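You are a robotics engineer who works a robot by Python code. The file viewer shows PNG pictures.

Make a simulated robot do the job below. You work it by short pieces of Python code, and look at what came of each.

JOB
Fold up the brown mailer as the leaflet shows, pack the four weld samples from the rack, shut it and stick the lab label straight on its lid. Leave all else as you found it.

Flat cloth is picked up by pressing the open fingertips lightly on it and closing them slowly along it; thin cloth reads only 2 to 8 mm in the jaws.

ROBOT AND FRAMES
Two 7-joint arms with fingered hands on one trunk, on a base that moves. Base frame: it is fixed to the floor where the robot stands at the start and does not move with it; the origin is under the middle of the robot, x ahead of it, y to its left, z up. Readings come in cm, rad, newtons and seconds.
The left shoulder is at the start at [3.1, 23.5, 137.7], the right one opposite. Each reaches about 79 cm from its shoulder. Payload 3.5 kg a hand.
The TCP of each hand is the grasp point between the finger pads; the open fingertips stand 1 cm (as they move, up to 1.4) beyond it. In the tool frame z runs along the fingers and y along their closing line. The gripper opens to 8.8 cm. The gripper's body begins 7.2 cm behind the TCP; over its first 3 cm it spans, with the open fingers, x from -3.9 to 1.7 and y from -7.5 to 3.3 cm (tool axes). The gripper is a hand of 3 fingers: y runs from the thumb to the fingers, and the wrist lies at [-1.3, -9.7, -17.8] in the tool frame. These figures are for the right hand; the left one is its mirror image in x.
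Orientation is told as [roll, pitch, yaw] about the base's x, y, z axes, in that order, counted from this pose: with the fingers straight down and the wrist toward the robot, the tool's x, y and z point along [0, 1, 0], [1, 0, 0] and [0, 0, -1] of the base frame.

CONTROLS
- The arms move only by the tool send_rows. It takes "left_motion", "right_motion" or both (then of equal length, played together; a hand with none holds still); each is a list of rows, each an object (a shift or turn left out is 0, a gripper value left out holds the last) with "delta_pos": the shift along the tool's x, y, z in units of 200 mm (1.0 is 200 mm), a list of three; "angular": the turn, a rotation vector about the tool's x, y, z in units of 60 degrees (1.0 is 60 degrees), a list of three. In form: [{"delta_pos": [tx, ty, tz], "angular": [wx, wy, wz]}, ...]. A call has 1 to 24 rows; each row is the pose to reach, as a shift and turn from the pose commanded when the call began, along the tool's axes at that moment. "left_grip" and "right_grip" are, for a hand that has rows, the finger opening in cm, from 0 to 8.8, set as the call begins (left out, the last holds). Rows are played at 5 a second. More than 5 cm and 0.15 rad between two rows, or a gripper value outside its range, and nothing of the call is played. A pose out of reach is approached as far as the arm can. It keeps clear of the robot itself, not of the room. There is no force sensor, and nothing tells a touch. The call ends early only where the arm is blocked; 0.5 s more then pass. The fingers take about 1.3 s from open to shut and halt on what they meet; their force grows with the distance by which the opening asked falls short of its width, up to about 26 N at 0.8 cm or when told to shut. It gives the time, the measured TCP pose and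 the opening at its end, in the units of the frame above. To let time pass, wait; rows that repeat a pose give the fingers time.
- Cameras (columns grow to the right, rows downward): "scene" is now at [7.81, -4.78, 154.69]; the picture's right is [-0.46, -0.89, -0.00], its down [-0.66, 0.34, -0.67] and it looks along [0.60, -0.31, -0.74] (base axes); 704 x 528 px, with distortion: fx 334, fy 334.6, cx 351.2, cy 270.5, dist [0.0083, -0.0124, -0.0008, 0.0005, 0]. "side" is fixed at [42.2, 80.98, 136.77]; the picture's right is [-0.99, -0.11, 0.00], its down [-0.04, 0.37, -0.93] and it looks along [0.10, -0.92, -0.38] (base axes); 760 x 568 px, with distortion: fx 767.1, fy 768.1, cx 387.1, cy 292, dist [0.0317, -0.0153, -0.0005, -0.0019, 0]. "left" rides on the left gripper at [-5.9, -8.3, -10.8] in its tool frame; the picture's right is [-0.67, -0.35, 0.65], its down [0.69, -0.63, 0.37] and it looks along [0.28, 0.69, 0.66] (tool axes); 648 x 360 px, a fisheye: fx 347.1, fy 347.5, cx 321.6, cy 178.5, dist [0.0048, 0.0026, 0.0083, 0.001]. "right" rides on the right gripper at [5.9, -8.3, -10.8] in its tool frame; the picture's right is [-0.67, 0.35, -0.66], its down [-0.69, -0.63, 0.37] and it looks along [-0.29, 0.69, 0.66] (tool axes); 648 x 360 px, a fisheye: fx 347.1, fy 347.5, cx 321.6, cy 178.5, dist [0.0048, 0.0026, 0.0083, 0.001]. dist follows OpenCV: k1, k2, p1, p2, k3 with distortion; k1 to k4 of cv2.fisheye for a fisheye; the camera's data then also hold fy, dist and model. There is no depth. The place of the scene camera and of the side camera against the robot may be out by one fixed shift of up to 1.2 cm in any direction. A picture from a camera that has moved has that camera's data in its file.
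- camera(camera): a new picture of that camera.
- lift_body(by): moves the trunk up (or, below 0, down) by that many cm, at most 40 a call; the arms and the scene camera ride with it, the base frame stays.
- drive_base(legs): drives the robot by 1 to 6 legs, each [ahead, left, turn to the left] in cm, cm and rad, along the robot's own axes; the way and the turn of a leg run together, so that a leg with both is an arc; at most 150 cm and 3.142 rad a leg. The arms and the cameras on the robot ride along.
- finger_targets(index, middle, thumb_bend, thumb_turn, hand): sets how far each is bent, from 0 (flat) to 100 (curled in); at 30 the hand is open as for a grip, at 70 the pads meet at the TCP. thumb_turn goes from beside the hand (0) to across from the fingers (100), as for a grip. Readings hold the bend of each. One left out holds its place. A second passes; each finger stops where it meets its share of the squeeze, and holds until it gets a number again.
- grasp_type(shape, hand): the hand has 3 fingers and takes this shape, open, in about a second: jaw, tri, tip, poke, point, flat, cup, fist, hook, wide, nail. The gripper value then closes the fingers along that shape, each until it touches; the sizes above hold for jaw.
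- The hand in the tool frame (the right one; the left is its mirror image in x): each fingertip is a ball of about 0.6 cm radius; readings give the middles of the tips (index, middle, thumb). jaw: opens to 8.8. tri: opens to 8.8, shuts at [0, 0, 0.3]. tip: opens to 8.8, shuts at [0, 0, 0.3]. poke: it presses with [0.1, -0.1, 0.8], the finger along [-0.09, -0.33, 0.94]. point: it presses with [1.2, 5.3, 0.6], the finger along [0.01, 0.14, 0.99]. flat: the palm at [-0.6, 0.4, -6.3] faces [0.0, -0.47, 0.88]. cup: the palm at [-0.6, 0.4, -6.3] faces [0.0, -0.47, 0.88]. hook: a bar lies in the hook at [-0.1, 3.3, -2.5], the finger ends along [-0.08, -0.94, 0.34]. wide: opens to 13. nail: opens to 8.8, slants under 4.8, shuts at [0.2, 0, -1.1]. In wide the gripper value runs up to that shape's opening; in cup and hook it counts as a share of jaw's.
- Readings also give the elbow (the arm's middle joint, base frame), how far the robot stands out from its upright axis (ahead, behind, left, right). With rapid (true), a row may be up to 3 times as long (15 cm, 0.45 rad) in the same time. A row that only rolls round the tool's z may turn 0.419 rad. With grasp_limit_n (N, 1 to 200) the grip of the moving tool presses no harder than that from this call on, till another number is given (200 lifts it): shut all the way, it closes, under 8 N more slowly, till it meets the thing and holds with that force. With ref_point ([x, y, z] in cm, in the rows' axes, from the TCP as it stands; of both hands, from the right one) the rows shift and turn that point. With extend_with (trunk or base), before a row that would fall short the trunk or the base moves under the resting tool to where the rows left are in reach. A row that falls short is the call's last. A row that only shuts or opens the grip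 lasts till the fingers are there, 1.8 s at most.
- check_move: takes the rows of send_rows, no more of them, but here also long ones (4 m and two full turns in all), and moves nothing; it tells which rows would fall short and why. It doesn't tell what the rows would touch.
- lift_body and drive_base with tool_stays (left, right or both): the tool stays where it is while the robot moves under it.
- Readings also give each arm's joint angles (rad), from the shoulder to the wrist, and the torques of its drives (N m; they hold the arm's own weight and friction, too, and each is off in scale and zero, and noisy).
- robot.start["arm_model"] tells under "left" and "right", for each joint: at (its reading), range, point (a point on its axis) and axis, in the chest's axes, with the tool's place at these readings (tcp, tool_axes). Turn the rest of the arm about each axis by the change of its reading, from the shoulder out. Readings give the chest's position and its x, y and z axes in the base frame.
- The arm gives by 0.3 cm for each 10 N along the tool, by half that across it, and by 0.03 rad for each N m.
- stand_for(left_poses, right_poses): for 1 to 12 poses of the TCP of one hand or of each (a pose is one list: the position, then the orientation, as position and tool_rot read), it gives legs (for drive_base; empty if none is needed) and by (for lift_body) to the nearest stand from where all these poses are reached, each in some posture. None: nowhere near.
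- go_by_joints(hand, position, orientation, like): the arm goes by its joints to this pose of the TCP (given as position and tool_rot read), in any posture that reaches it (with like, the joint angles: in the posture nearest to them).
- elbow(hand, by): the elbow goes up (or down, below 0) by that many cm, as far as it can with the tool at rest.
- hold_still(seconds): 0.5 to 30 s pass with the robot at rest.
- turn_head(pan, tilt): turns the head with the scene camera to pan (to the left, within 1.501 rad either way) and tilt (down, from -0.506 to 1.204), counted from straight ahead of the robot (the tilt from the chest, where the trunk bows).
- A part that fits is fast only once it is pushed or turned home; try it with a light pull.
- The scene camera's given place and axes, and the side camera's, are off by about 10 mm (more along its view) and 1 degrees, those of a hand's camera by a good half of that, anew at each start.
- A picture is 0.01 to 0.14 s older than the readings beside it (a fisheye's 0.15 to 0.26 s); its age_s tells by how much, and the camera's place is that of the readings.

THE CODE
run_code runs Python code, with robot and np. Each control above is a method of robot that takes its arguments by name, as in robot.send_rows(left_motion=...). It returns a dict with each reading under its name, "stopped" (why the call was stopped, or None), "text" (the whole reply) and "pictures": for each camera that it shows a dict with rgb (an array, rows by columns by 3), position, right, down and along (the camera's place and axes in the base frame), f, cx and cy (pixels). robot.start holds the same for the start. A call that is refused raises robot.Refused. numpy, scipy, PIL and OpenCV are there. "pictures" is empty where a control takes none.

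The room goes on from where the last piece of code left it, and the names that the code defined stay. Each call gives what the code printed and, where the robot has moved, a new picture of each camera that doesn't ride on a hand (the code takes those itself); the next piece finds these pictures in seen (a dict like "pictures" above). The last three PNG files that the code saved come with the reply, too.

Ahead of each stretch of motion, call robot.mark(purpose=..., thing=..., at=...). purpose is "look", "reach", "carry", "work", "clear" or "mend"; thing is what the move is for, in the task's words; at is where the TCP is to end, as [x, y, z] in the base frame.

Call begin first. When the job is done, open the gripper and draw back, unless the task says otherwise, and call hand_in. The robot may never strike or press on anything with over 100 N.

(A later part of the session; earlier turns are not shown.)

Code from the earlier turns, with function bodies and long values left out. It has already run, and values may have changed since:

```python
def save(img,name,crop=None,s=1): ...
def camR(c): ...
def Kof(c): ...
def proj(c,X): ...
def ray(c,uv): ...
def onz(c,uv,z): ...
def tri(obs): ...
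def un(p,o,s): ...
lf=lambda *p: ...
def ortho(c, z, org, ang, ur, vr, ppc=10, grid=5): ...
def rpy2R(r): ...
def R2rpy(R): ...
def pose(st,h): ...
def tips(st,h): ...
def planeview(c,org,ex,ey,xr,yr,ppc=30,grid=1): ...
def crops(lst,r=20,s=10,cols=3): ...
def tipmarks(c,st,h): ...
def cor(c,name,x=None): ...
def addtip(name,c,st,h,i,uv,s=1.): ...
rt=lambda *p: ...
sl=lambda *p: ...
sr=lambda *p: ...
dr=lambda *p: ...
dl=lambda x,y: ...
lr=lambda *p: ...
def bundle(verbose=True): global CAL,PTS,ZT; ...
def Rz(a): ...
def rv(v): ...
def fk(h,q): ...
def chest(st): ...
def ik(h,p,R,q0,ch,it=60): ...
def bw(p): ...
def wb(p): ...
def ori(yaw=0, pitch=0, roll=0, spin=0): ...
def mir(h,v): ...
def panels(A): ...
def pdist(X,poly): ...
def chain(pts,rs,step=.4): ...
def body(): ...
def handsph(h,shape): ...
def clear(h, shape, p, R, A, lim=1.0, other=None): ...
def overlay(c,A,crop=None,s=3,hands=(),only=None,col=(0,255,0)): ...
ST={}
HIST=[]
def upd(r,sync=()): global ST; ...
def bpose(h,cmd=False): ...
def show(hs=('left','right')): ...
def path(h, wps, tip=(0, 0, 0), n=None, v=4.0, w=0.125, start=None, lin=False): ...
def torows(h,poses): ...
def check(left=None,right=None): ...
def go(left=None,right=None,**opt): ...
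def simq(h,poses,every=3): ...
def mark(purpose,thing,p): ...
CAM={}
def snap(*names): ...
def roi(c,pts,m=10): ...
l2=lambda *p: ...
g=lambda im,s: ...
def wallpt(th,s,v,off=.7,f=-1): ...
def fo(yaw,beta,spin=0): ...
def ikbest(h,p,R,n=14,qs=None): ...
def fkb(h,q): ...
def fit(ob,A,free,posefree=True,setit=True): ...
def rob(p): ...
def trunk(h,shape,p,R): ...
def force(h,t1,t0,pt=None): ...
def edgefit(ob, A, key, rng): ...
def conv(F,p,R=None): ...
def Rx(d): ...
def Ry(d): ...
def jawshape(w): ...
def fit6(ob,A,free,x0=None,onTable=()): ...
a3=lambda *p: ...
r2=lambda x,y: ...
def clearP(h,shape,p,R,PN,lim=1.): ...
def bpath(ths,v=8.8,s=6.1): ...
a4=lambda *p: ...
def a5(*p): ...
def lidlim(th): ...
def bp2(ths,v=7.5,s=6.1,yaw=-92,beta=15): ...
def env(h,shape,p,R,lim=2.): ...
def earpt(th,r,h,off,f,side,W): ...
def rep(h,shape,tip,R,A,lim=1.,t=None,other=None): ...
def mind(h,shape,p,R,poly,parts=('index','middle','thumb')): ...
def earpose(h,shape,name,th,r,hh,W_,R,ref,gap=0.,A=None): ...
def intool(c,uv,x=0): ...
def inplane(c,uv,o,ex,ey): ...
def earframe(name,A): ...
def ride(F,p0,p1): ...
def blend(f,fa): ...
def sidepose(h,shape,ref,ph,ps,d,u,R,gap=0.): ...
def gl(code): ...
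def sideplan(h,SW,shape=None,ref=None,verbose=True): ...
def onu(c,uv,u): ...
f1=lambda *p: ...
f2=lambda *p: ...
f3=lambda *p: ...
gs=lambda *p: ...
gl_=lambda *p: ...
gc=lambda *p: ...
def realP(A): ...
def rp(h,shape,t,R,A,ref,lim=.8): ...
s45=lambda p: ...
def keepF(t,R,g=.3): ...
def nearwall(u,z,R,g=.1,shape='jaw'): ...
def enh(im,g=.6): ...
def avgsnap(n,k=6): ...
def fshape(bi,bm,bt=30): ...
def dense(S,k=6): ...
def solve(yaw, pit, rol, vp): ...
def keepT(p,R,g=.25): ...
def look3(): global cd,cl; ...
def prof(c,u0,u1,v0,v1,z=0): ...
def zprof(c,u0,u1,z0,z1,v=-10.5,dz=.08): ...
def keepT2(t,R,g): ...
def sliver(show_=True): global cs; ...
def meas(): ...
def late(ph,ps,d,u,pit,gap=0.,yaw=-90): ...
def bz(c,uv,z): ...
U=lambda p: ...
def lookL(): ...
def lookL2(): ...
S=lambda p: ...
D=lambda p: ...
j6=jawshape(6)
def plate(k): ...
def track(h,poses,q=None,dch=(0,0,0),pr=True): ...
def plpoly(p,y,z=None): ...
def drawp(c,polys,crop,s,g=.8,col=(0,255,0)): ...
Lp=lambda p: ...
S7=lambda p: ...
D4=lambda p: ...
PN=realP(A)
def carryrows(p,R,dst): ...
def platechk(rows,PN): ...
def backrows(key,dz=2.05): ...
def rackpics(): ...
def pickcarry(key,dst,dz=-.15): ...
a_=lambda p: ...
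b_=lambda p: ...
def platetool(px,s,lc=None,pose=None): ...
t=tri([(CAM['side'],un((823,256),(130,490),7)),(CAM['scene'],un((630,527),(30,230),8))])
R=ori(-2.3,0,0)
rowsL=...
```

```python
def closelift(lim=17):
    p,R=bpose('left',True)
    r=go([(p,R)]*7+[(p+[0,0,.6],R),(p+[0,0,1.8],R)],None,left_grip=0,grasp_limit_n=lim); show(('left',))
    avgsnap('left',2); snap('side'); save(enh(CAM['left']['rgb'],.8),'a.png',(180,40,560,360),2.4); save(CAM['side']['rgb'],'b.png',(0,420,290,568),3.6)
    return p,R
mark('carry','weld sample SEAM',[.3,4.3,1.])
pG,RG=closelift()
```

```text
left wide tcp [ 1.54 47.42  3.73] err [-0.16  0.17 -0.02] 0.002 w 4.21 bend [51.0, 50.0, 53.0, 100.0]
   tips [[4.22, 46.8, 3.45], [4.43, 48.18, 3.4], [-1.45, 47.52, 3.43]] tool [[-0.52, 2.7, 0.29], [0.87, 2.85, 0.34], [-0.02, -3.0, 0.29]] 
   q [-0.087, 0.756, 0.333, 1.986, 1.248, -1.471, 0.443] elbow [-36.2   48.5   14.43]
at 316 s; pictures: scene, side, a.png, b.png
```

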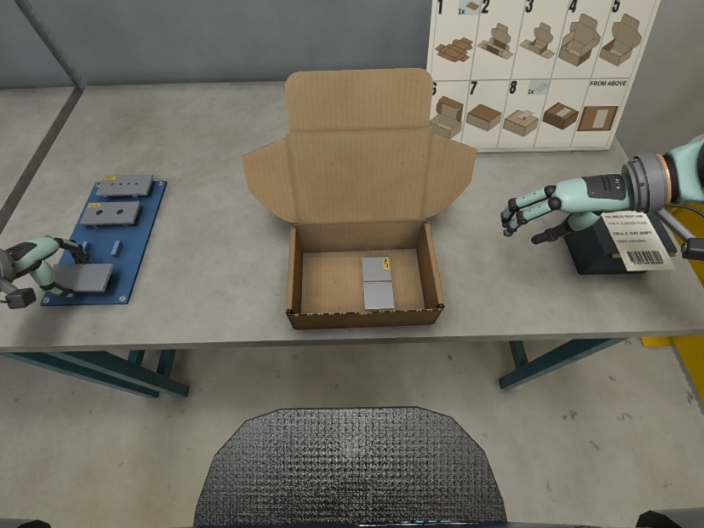

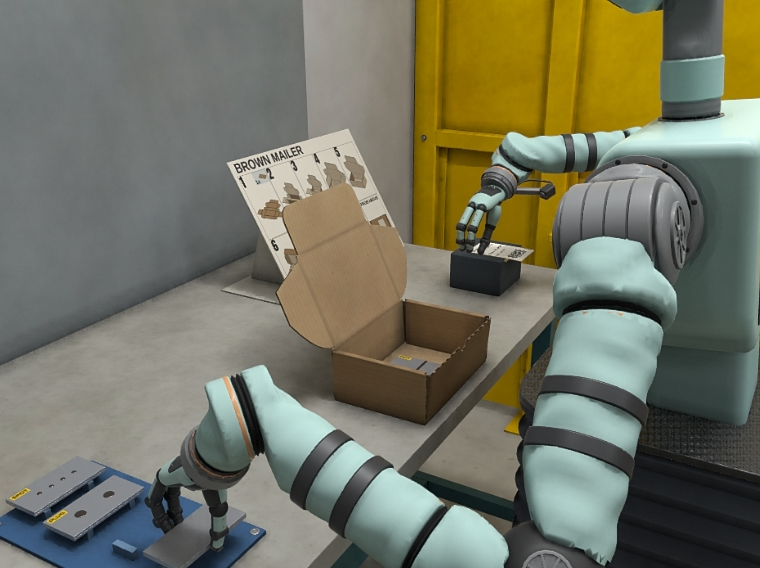

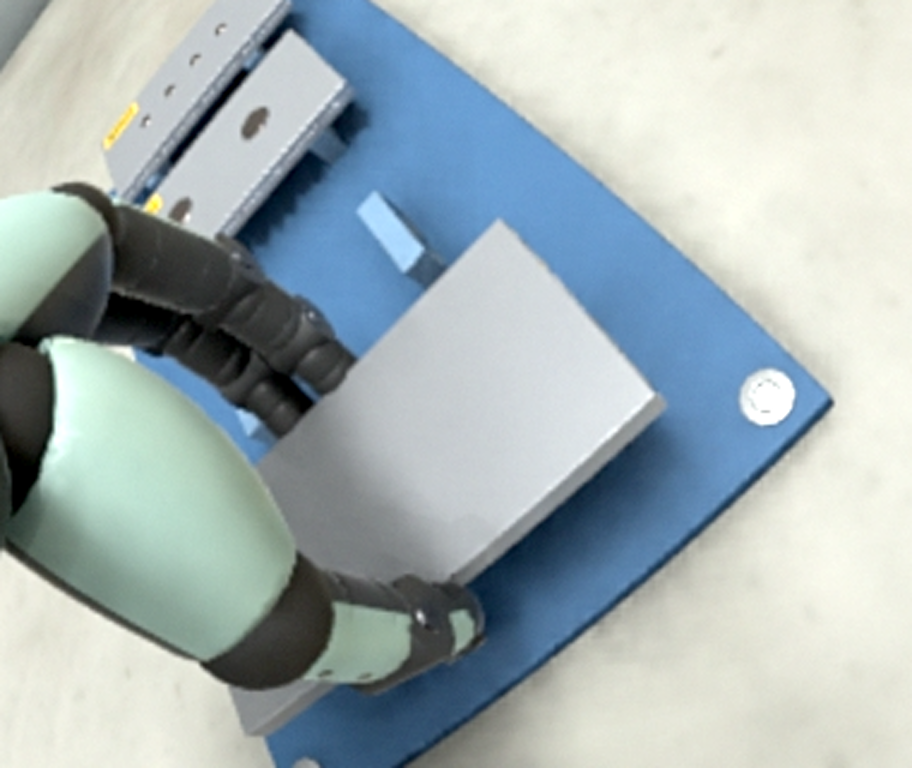

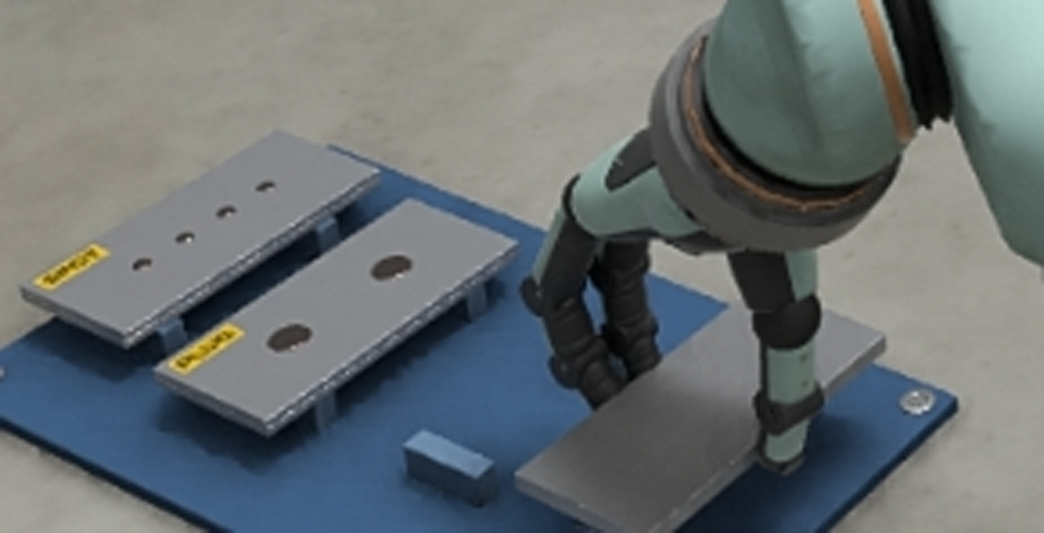

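```python
def carry2(dst):
    p,R=bpose('left',True); u,v,z=dst
    rows=path('left',[(p+[0,-.8,2.2],R,2.),(np.array([p[0]*.62+1,p[1]-7,9.]),ori(-16,0,0),3.8),(np.array([min(p[0]*.15,1.2)+.5,max(24,v+21),11.8]),ori(-52,0,0),4.6),(np.array([u,v+6.5,11.5]),ori(-84,0,0),4.4),(np.array([u,v+.6,7.5]),ori(-90,0,0),3.2),(np.array([u,v,z+1.6]),ori(-90,0,0),2.6),(np.array([u,v,z]),ori(-90,0,0),.7)],w=.14)
    pc=platechk(rows,PN); print(len(rows),min(x[2] for x in pc),[x[3] for x in pc if x[3]])
    if len(rows)>24 or min(x[2] for x in pc)<1.5: print('not run',pc); return
    r=go(rows,None); show(('left',))
    snap('left','scene'); save(enh(CAM['left']['rgb'],.8),'a.png',(180,40,560,360),2.2); save(enh(CAM['scene']['rgb'],.8),'b.png',(260,190,460,340),4)
carry2((.3,4.3,.92))
```

```text
18 2.0 [['thumb-rL 1.2', 'thumb-iL 1.2']]
left wide tcp [0.24 4.23 0.96] err [-0.06 -0.07  0.04] 0.002 w 4.17 bend [50.0, 50.0, 54.0, 100.0]
   tips [[-0.28, 1.53, 0.68], [1.11, 1.38, 0.62], [0.2, 7.11, 0.8]] tool [[-0.52, 2.7, 0.29], [0.87, 2.85, 0.34], [-0.05, -2.88, 0.15]] 
   q [0.574, 0.387, -0.6, 1.827, 1.508, -1.674, -0.134] elbow [-17.36  34.48  11.5 ]
at 320 s; pictures: scene, side, a.png, b.png
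```

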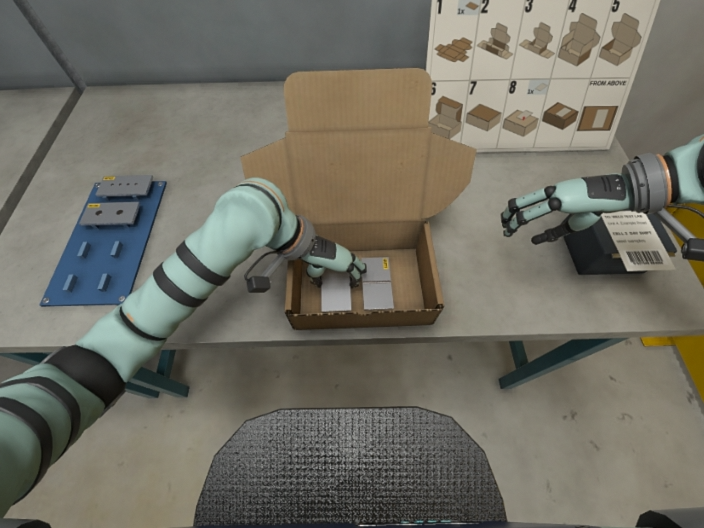

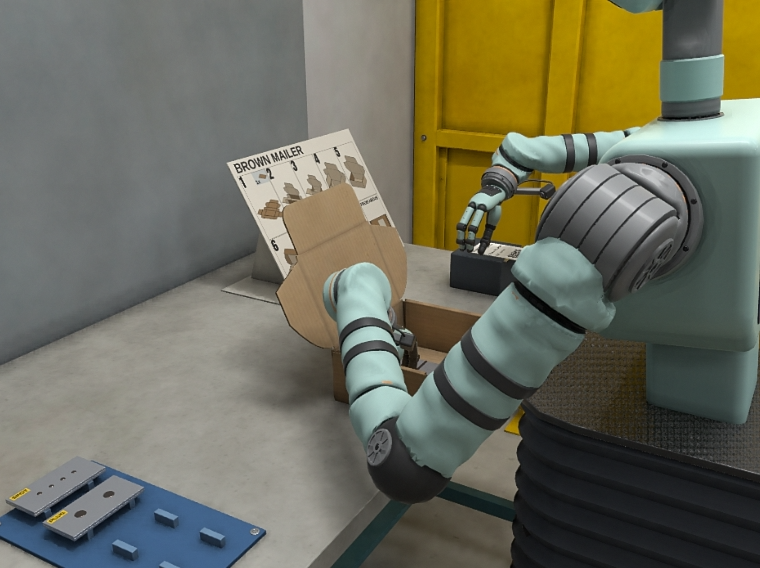

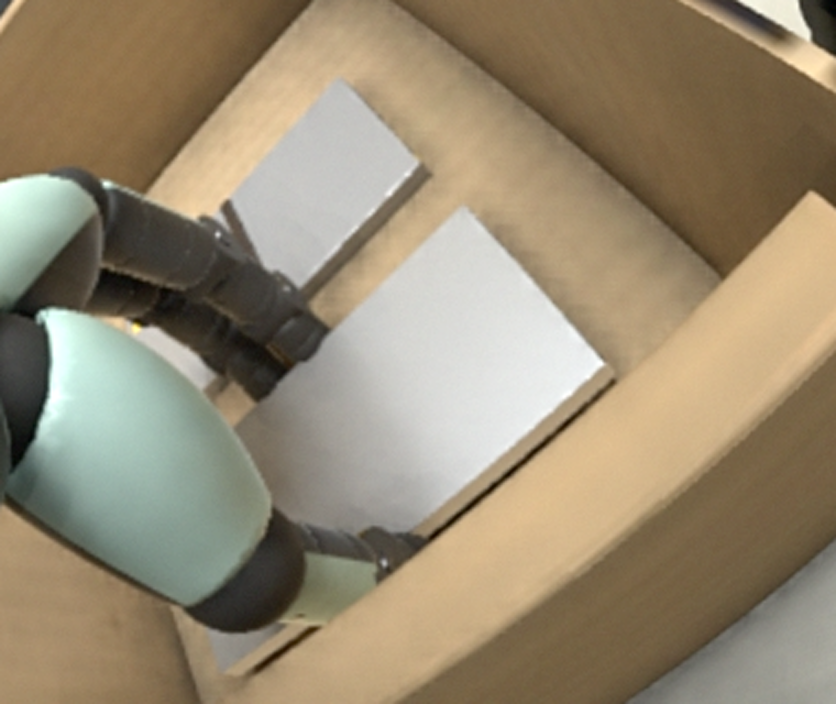

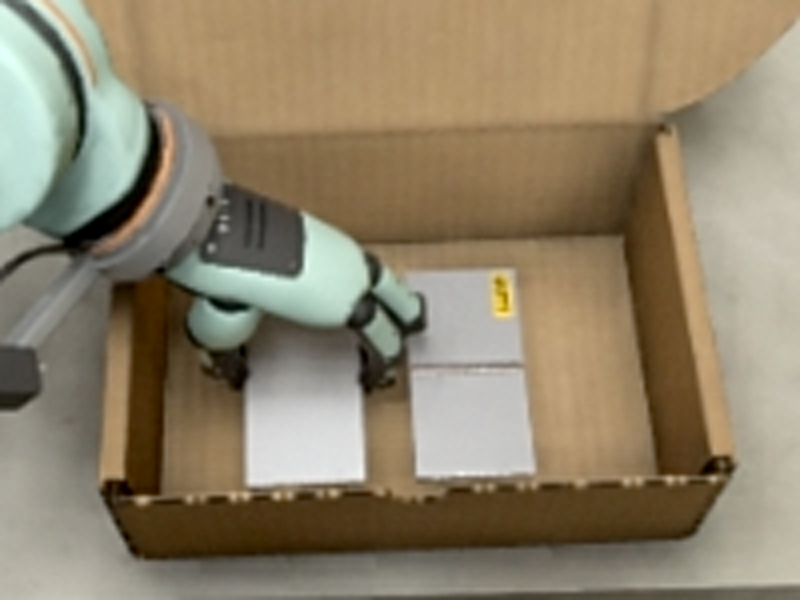

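```python
rowsL=backrows('PLUG',2.05); print(len(rowsL),[o for o in (clearP('left',j6,p,R,{k:v for k,v in PN.items() if k!='base'},1.) for p,R in rowsL) if o])
c=check(rowsL,None)
if 'every row' in c['text']:
    mark('reach','weld sample PLUG',list(rowsL[-1][0]))
    r=go(rowsL,None,left_grip=5.9); show(('left',)); rackpics()
```

```text
19 [['thumb-rL 0.9', 'thumb-iL 0.9']]
check n=19: every row is in reach
left fingertips at the last pose, as now bent (base frame): [[84.6, 10.9, 82.1], [85.2, 12.2, 82.1], [79.6, 13.6, 82.2]]
left wide tcp [16.65 47.66  2.12] err [-0.15  0.16  0.07] 0.004 w 5.87 bend [43.0, 44.0, 44.0, 99.0]
   tips [[20.16, 47.06, 1.72], [20.16, 48.51, 1.83], [13.07, 47.7, 1.91]] tool [[-0.54, 3.52, 0.4], [0.91, 3.49, 0.29], [-0.02, -3.58, 0.21]] 
   q [0.422, 0.771, 0.058, 1.408, 1.129, -1.33, 0.344] elbow [-21.58  46.91  16.51]
at 324 s; pictures: scene, side, a.png, b.png, c.png
```

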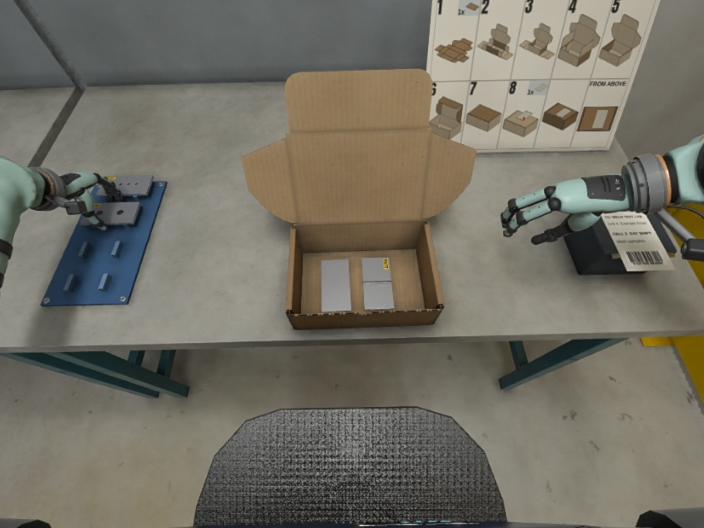

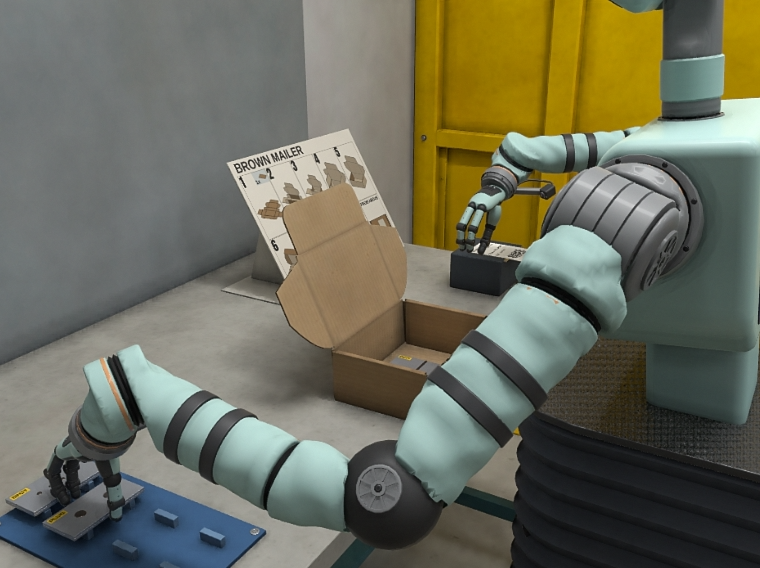

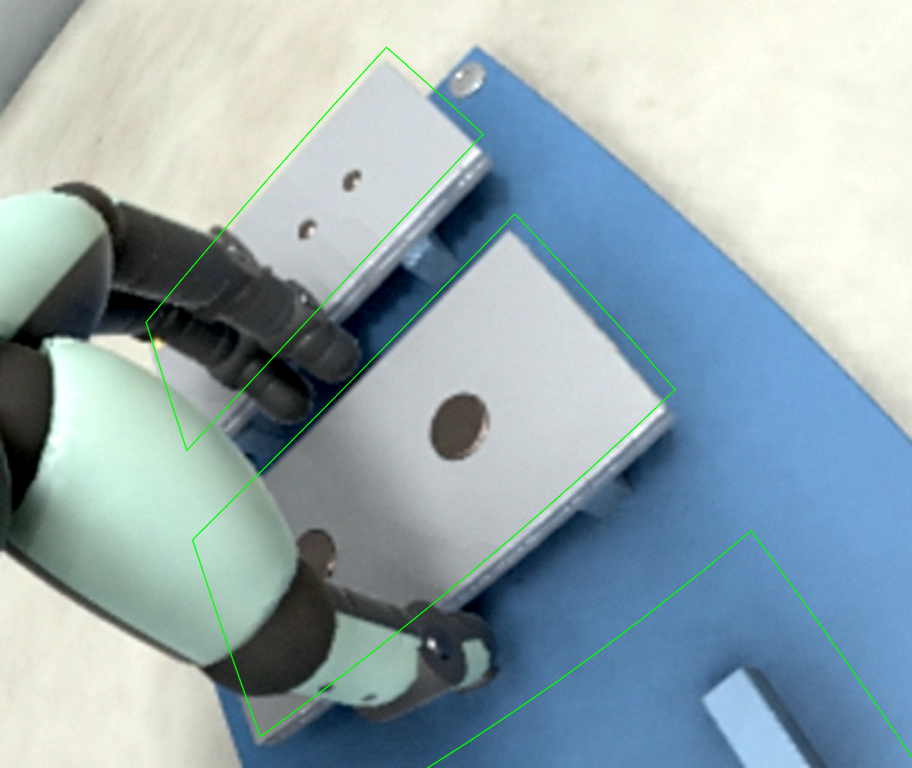

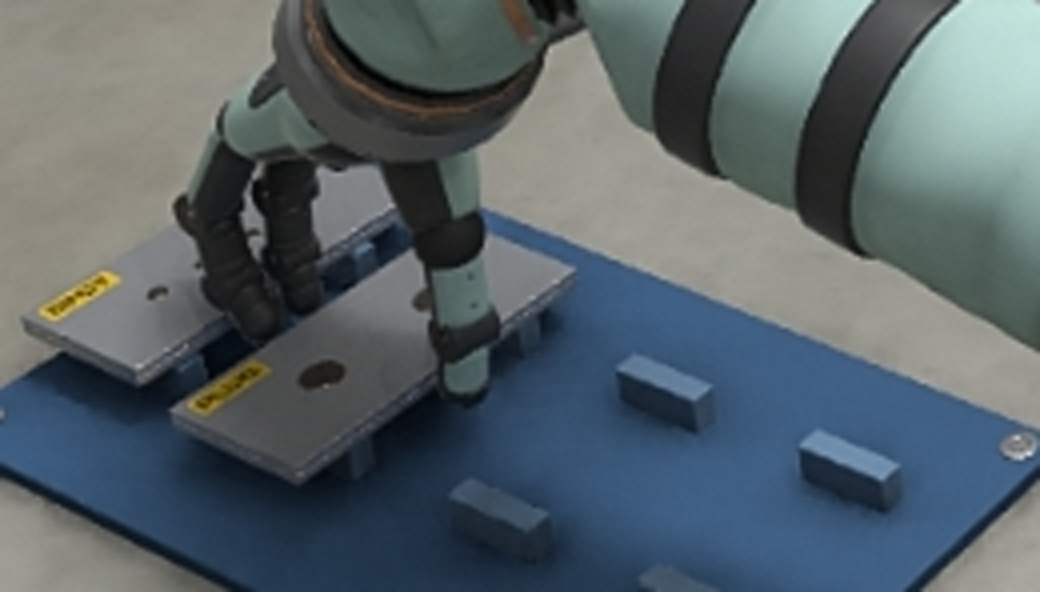

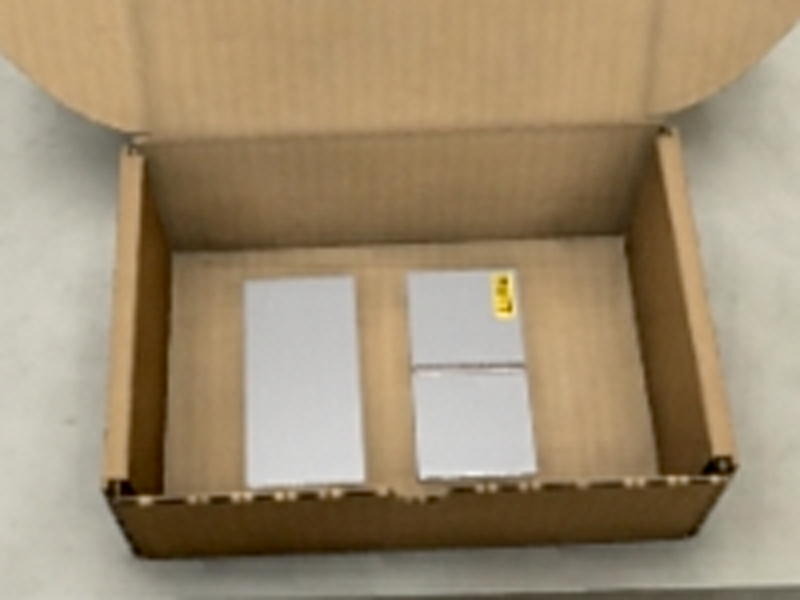

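```python
x,e=platetool([(509,231),(667,406),(254,739)],2.4); print(x,e)
def closelift(lim=17,dz=0.):
    p,R=bpose('left',True); p=p+[0,0,dz]
    r=go([(p,R)]*7+[(p+[0,0,.6],R),(p+[0,0,1.8],R)],None,left_grip=0,grasp_limit_n=lim); show(('left',))
    avgsnap('left',2); snap('side'); save(enh(CAM['left']['rgb'],.8),'a.png',(180,40,560,360),2.4); save(CAM['side']['rgb'],'b.png',(0,420,290,568),3.6)
    return p,R
mark('carry','weld sample PLUG',[.3,-3.2,1.5])
pG,RG=closelift(17,float(np.clip(.33-x[2],-.15,.05)))
```

```text
[0.09 0.   0.26 0.  ] 1.1
left wide tcp [16.77 47.73  3.87] err [-0.03  0.23 -0.03] 0.006 w 4.18 bend [52.0, 52.0, 50.0, 100.0]
   tips [[19.26, 47.27, 3.42], [19.36, 48.54, 3.6], [13.71, 47.79, 3.58]] tool [[-0.41, 2.5, 0.45], [0.86, 2.58, 0.26], [0.0, -3.06, 0.3]] 
   q [0.431, 0.78, 0.084, 1.447, 1.157, -1.4, 0.377] elbow [-21.44  47.37  16.68]
at 327 s; pictures: scene, side, a.png, b.png
```

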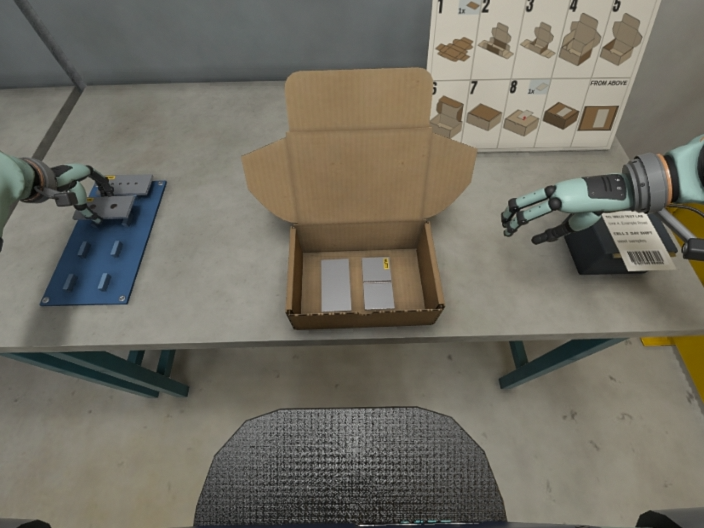

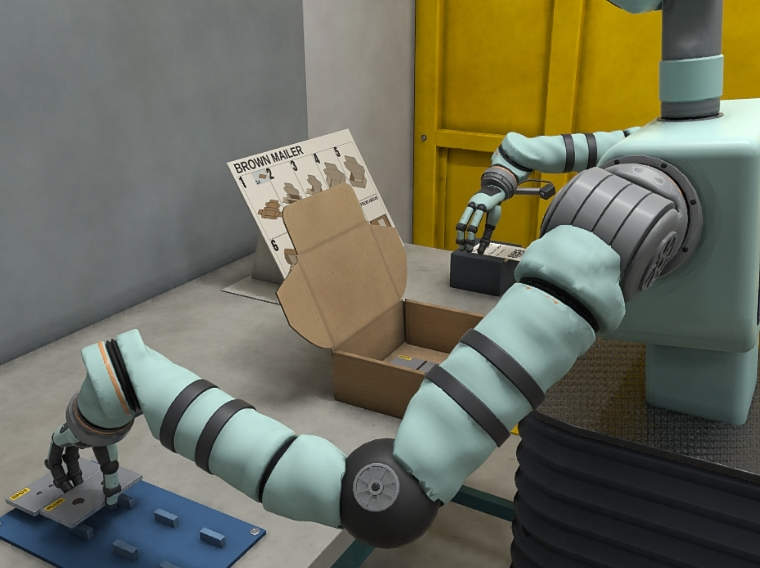

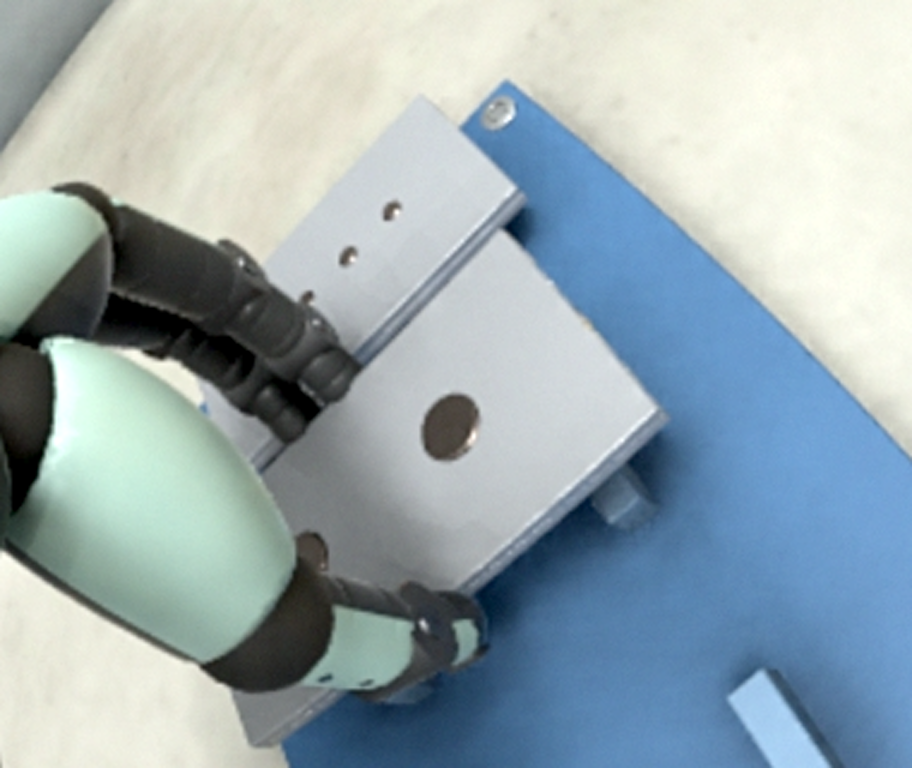

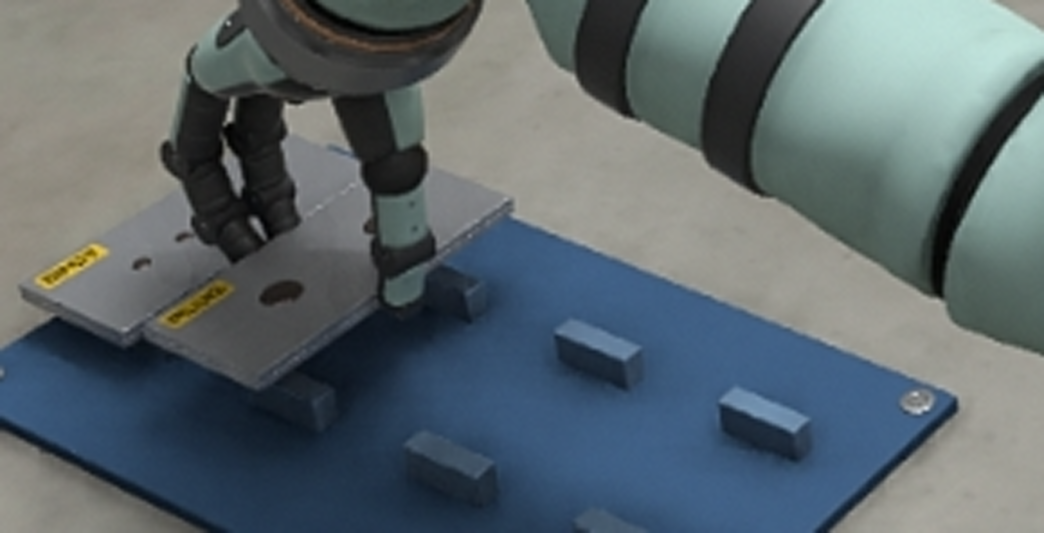

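```python
q=np.array([bz(CAM['scene'],un(p,(260,190),4),.6)[0] for p in [(408,271),(516,269),(538,474),(418,479)]]); print(q.mean(0).round(2))
q2=np.array([bz(CAM['scene'],un(p,(260,190),4),.6)[0] for p in [(245,280),(355,277),(365,482),(247,486)]]); print(q2.mean(0).round(2))
carry2((.3,-3.3,1.5))
```

```text
[ 0.31 -2.72  0.6 ]
[0.24 4.56 0.6 ]
20 2.2 []
left wide tcp [ 0.18 -3.12  1.52] err [-0.12  0.18  0.02] 0.002 w 4.16 bend [52.0, 52.0, 50.0, 100.0]
   tips [[-0.37, -5.6, 1.15], [1.19, -5.75, 1.23], [0.17, -0.06, 1.22]] tool [[-0.55, 2.48, 0.37], [1.01, 2.64, 0.29], [0.0, -3.06, 0.3]] 
   q [0.695, 0.241, -0.712, 1.707, 1.396, -1.616, -0.045] elbow [-14.82  29.56  12.22]
at 332 s; pictures: scene, side, a.png, b.png
```

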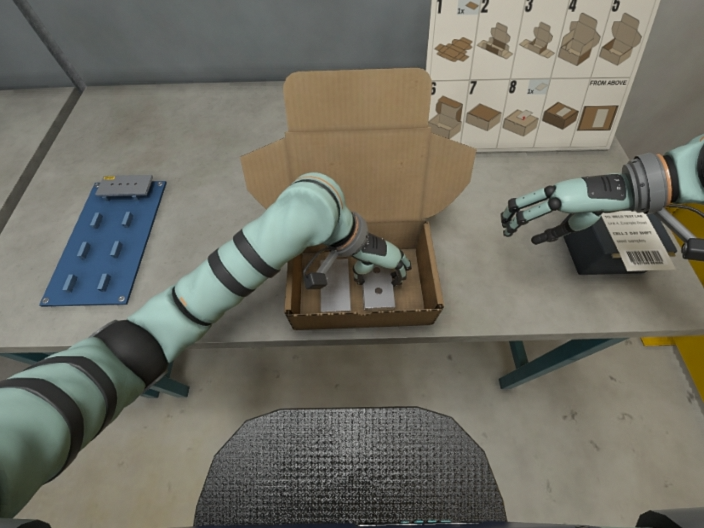

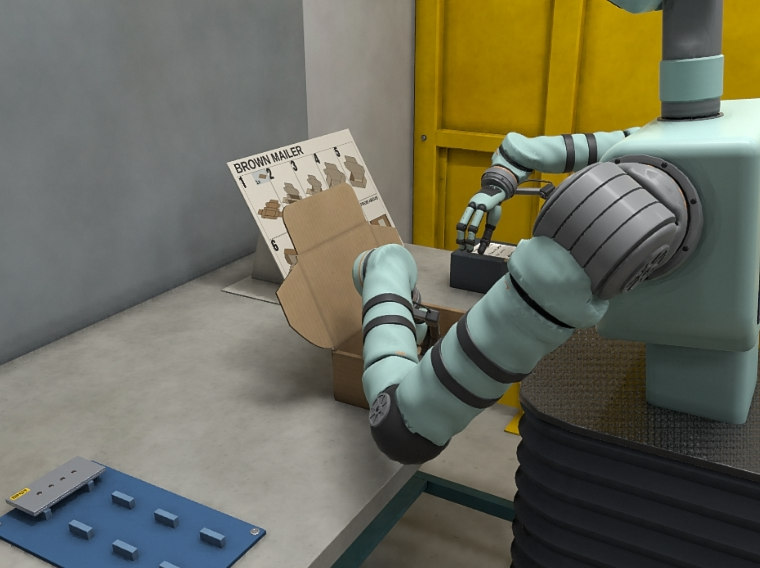

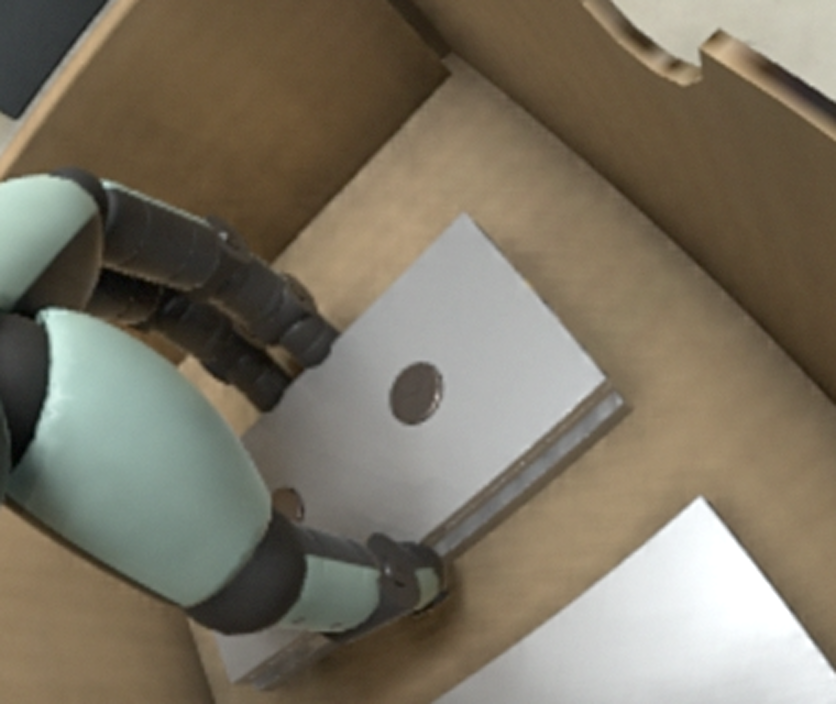

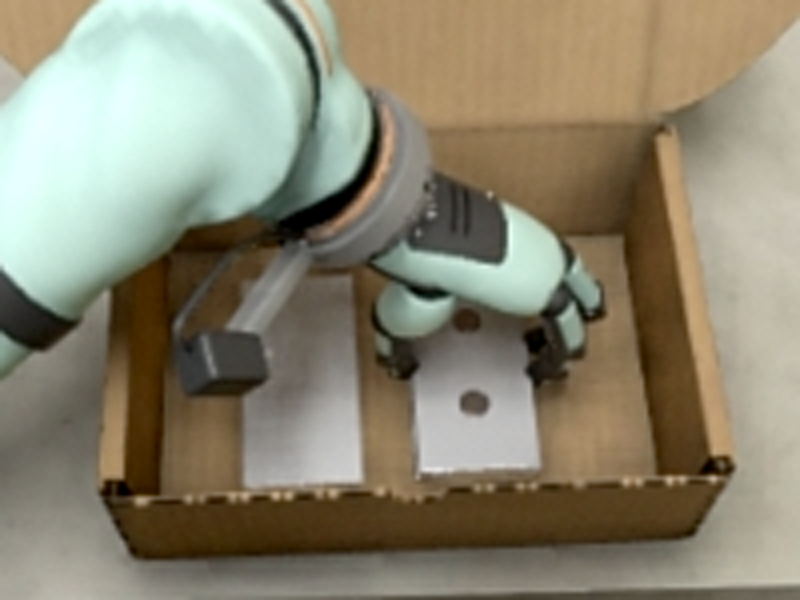

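```python
rowsL=backrows('SPOT',2.05); print(len(rowsL),[o for o in (clearP('left',j6,p,R,{k:v for k,v in PN.items() if k!='base'},1.) for p,R in rowsL) if o])
c=check(rowsL,None)
if 'every row' in c['text']:
    mark('reach','weld sample SPOT',list(rowsL[-1][0]))
    r=go(rowsL,None,left_grip=6.0); show(('left',)); rackpics()
```

```text
21 []
check n=21: every row is in reach
left fingertips at the last pose, as now bent (base frame): [[90.8, 7.5, 82.0], [91.5, 9.0, 82.1], [85.9, 10.2, 82.1]]
left wide tcp [23.99 46.95  2.03] err [-0.06  0.2  -0.02] 0.003 w 6.15 bend [42.0, 43.0, 42.0, 99.0]
   tips [[27.64, 46.36, 1.62], [27.6, 47.87, 1.75], [20.29, 47.07, 1.7]] tool [[-0.54, 3.66, 0.42], [0.97, 3.6, 0.29], [0.07, -3.7, 0.32]] 
   q [0.702, 0.717, -0.035, 1.031, 1.08, -1.22, 0.208] elbow [-14.51  43.92  19.15]
at 337 s; pictures: scene, side, a.png, b.png, c.png
```

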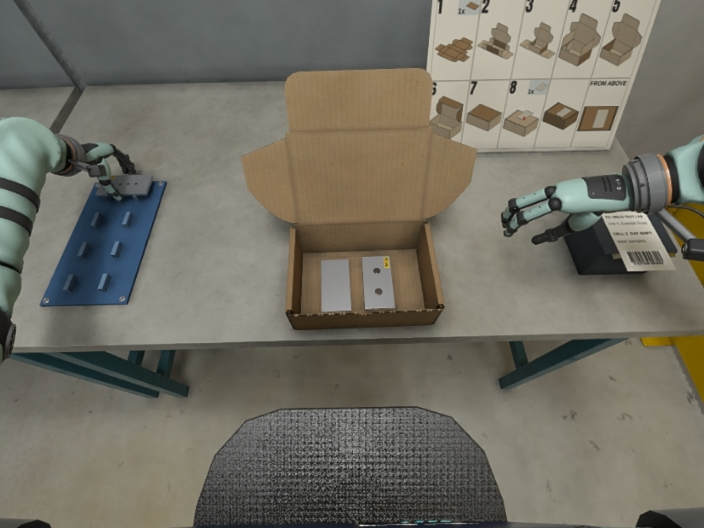

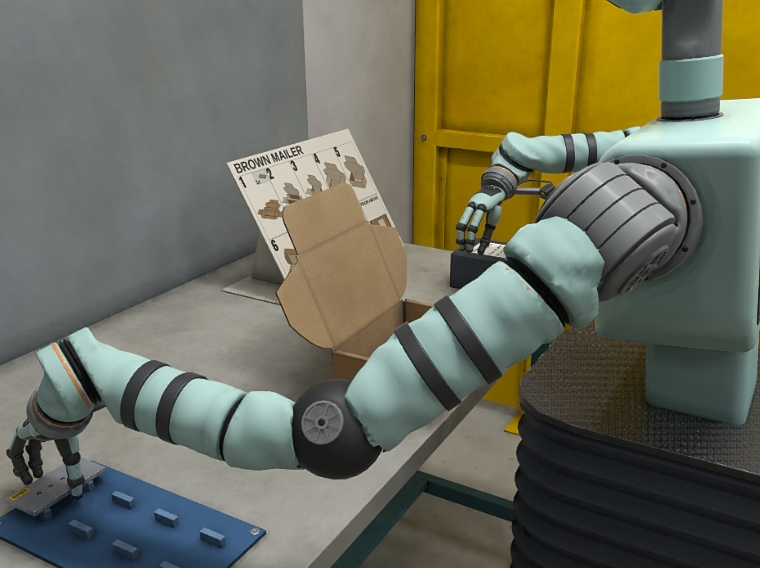

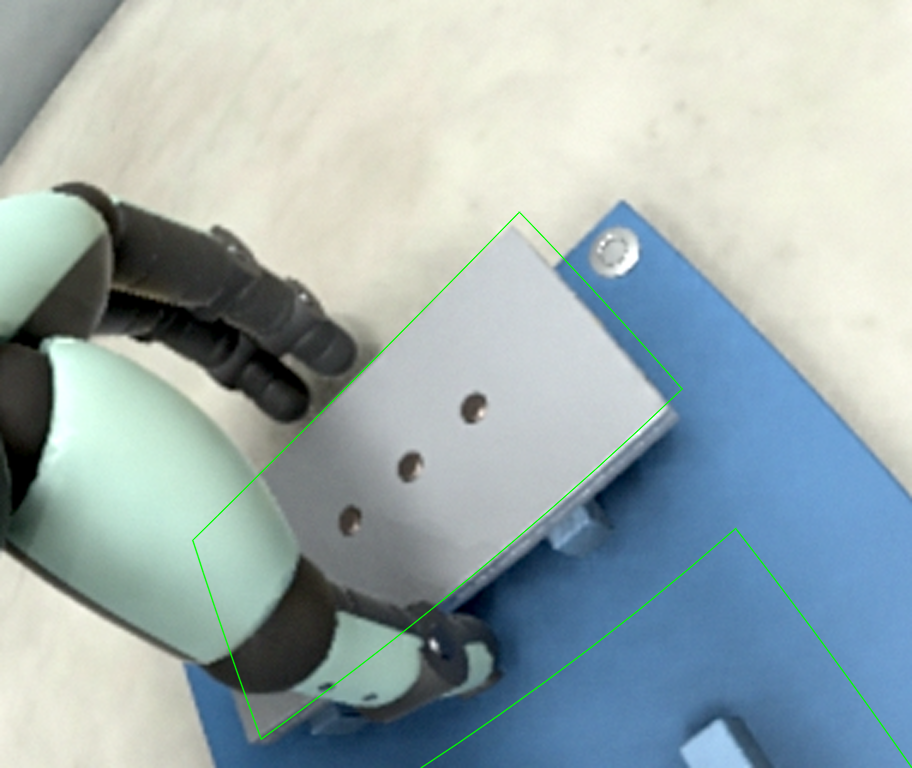

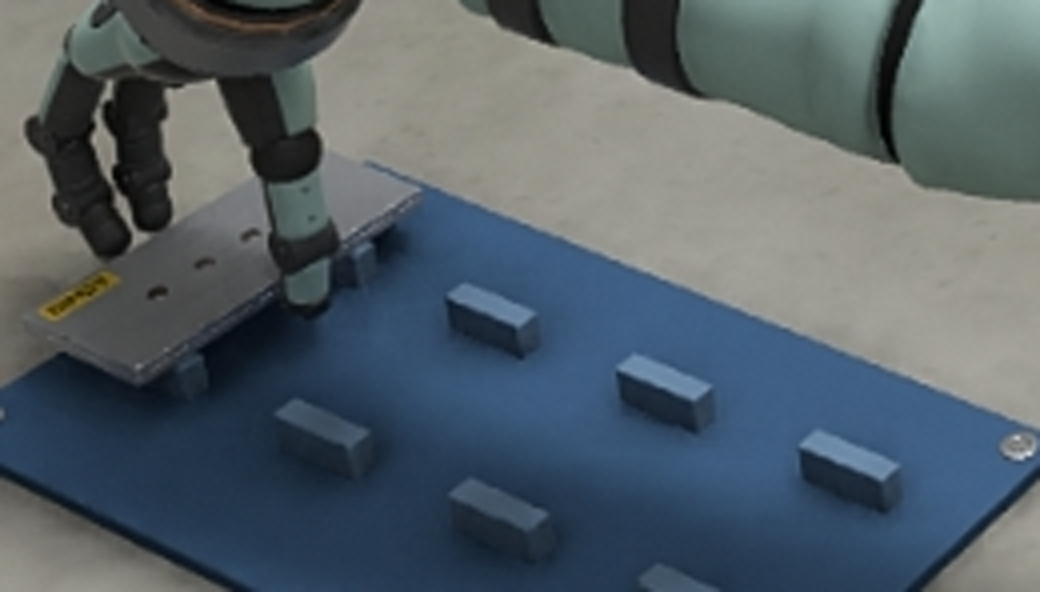

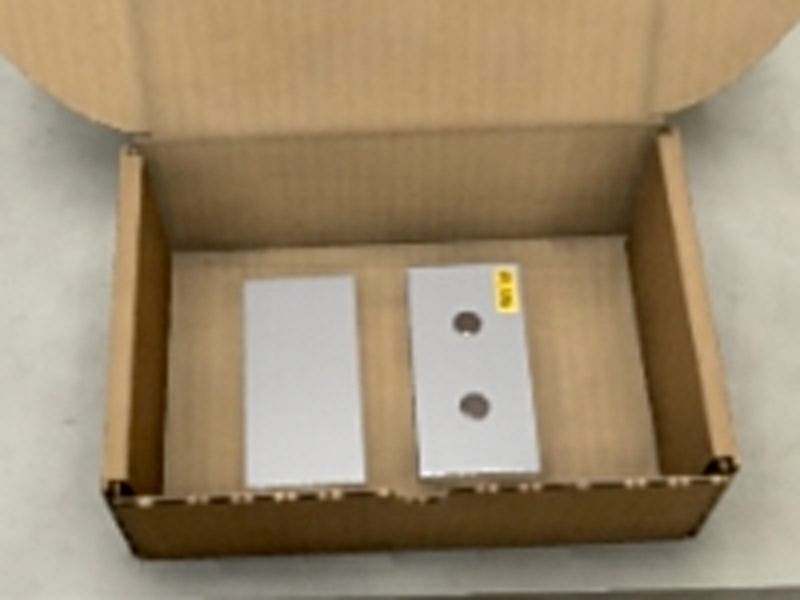

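```python
x,e=platetool([(512,227),(670,405),(251,739)],2.4); print(x,e)
mark('carry','weld sample SPOT',[.3,4.3,1.5])
pG,RG=closelift(17,float(np.clip(.3-x[2],-.15,.05)))
```

```text
[ 0.03 -0.07  0.11  0.01] 1.0
left wide tcp [23.87 46.92  3.86] err [-0.18  0.17 -0.04] 0.003 w 4.36 bend [54.0, 53.0, 48.0, 99.0]
   tips [[26.22, 46.54, 3.6], [26.4, 47.81, 3.64], [20.6, 47.02, 3.55]] tool [[-0.35, 2.36, 0.27], [0.92, 2.52, 0.22], [0.05, -3.27, 0.3]] 
   q [0.705, 0.737, -0.028, 1.075, 1.1, -1.276, 0.25] elbow [-14.32  44.07  19.8 ]
at 340 s; pictures: scene, side, a.png, b.png
```

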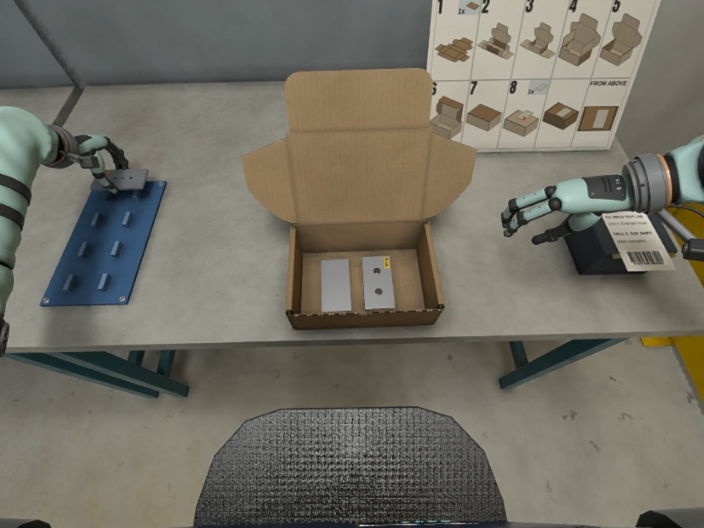

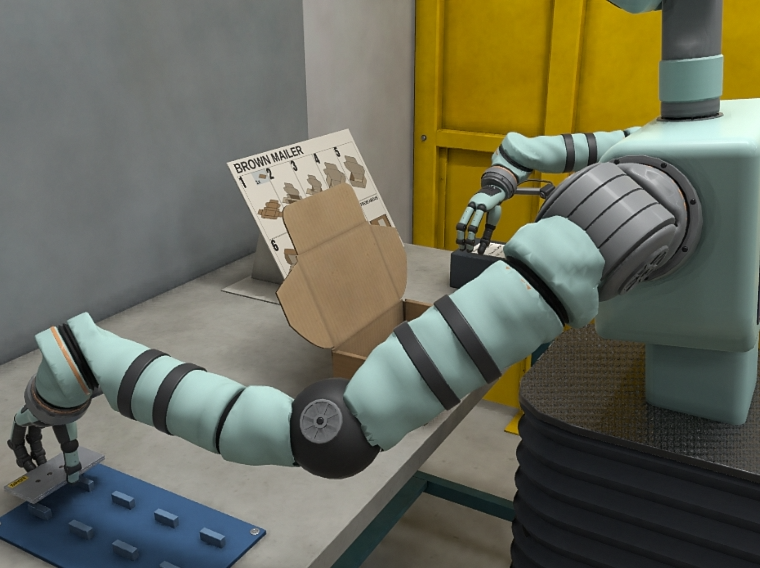

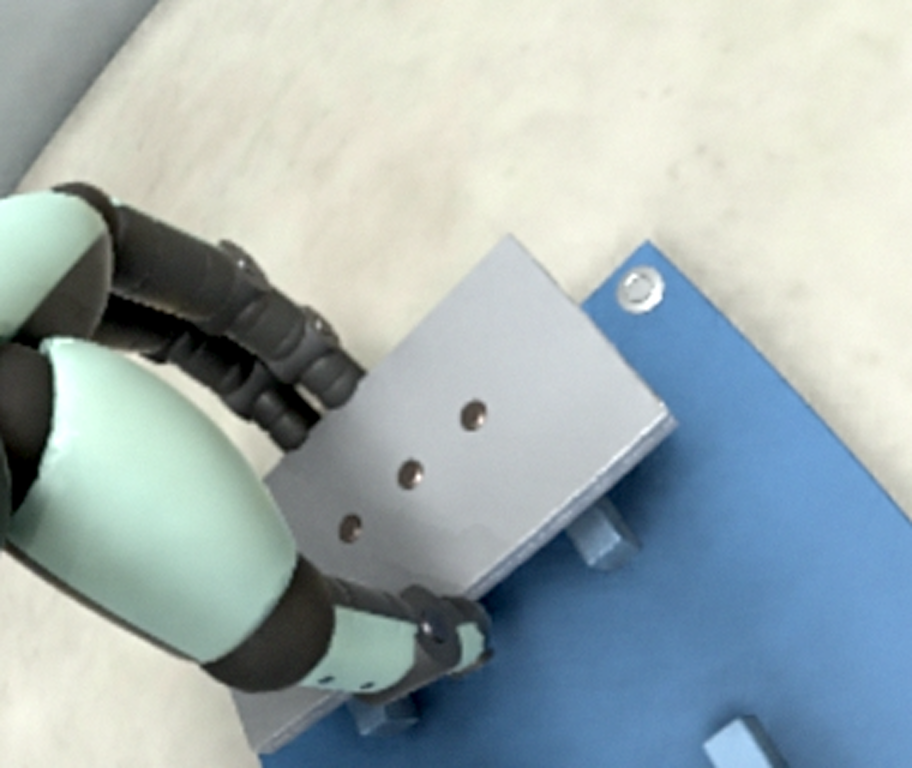

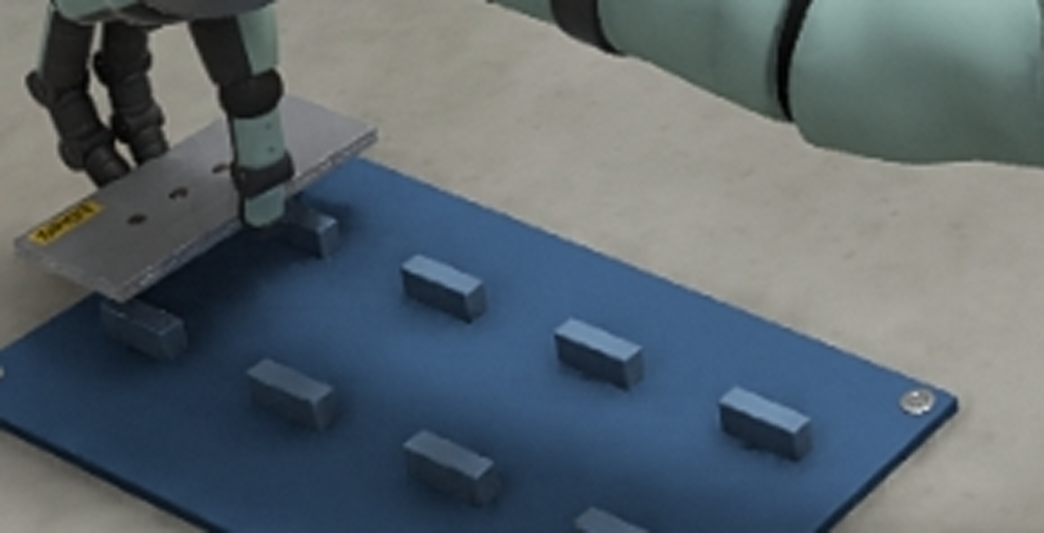

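```python
carry2((.3,4.1,1.5))
```

```text
20 2.2 [['thumb-rL 1.4', 'thumb-iL 1.4']]
left wide tcp [0.18 4.21 1.51] err [-0.12  0.11  0.01] 0.003 w 4.2 bend [54.0, 53.0, 49.0, 100.0]
   tips [[-0.18, 1.85, 1.24], [1.09, 1.69, 1.29], [0.23, 7.48, 1.21]] tool [[-0.35, 2.36, 0.27], [0.92, 2.52, 0.22], [0.05, -3.27, 0.3]] 
   q [0.576, 0.38, -0.588, 1.841, 1.517, -1.705, -0.112] elbow [-17.36  34.47  11.02]
at 345 s; pictures: scene, side, a.png, b.png
```

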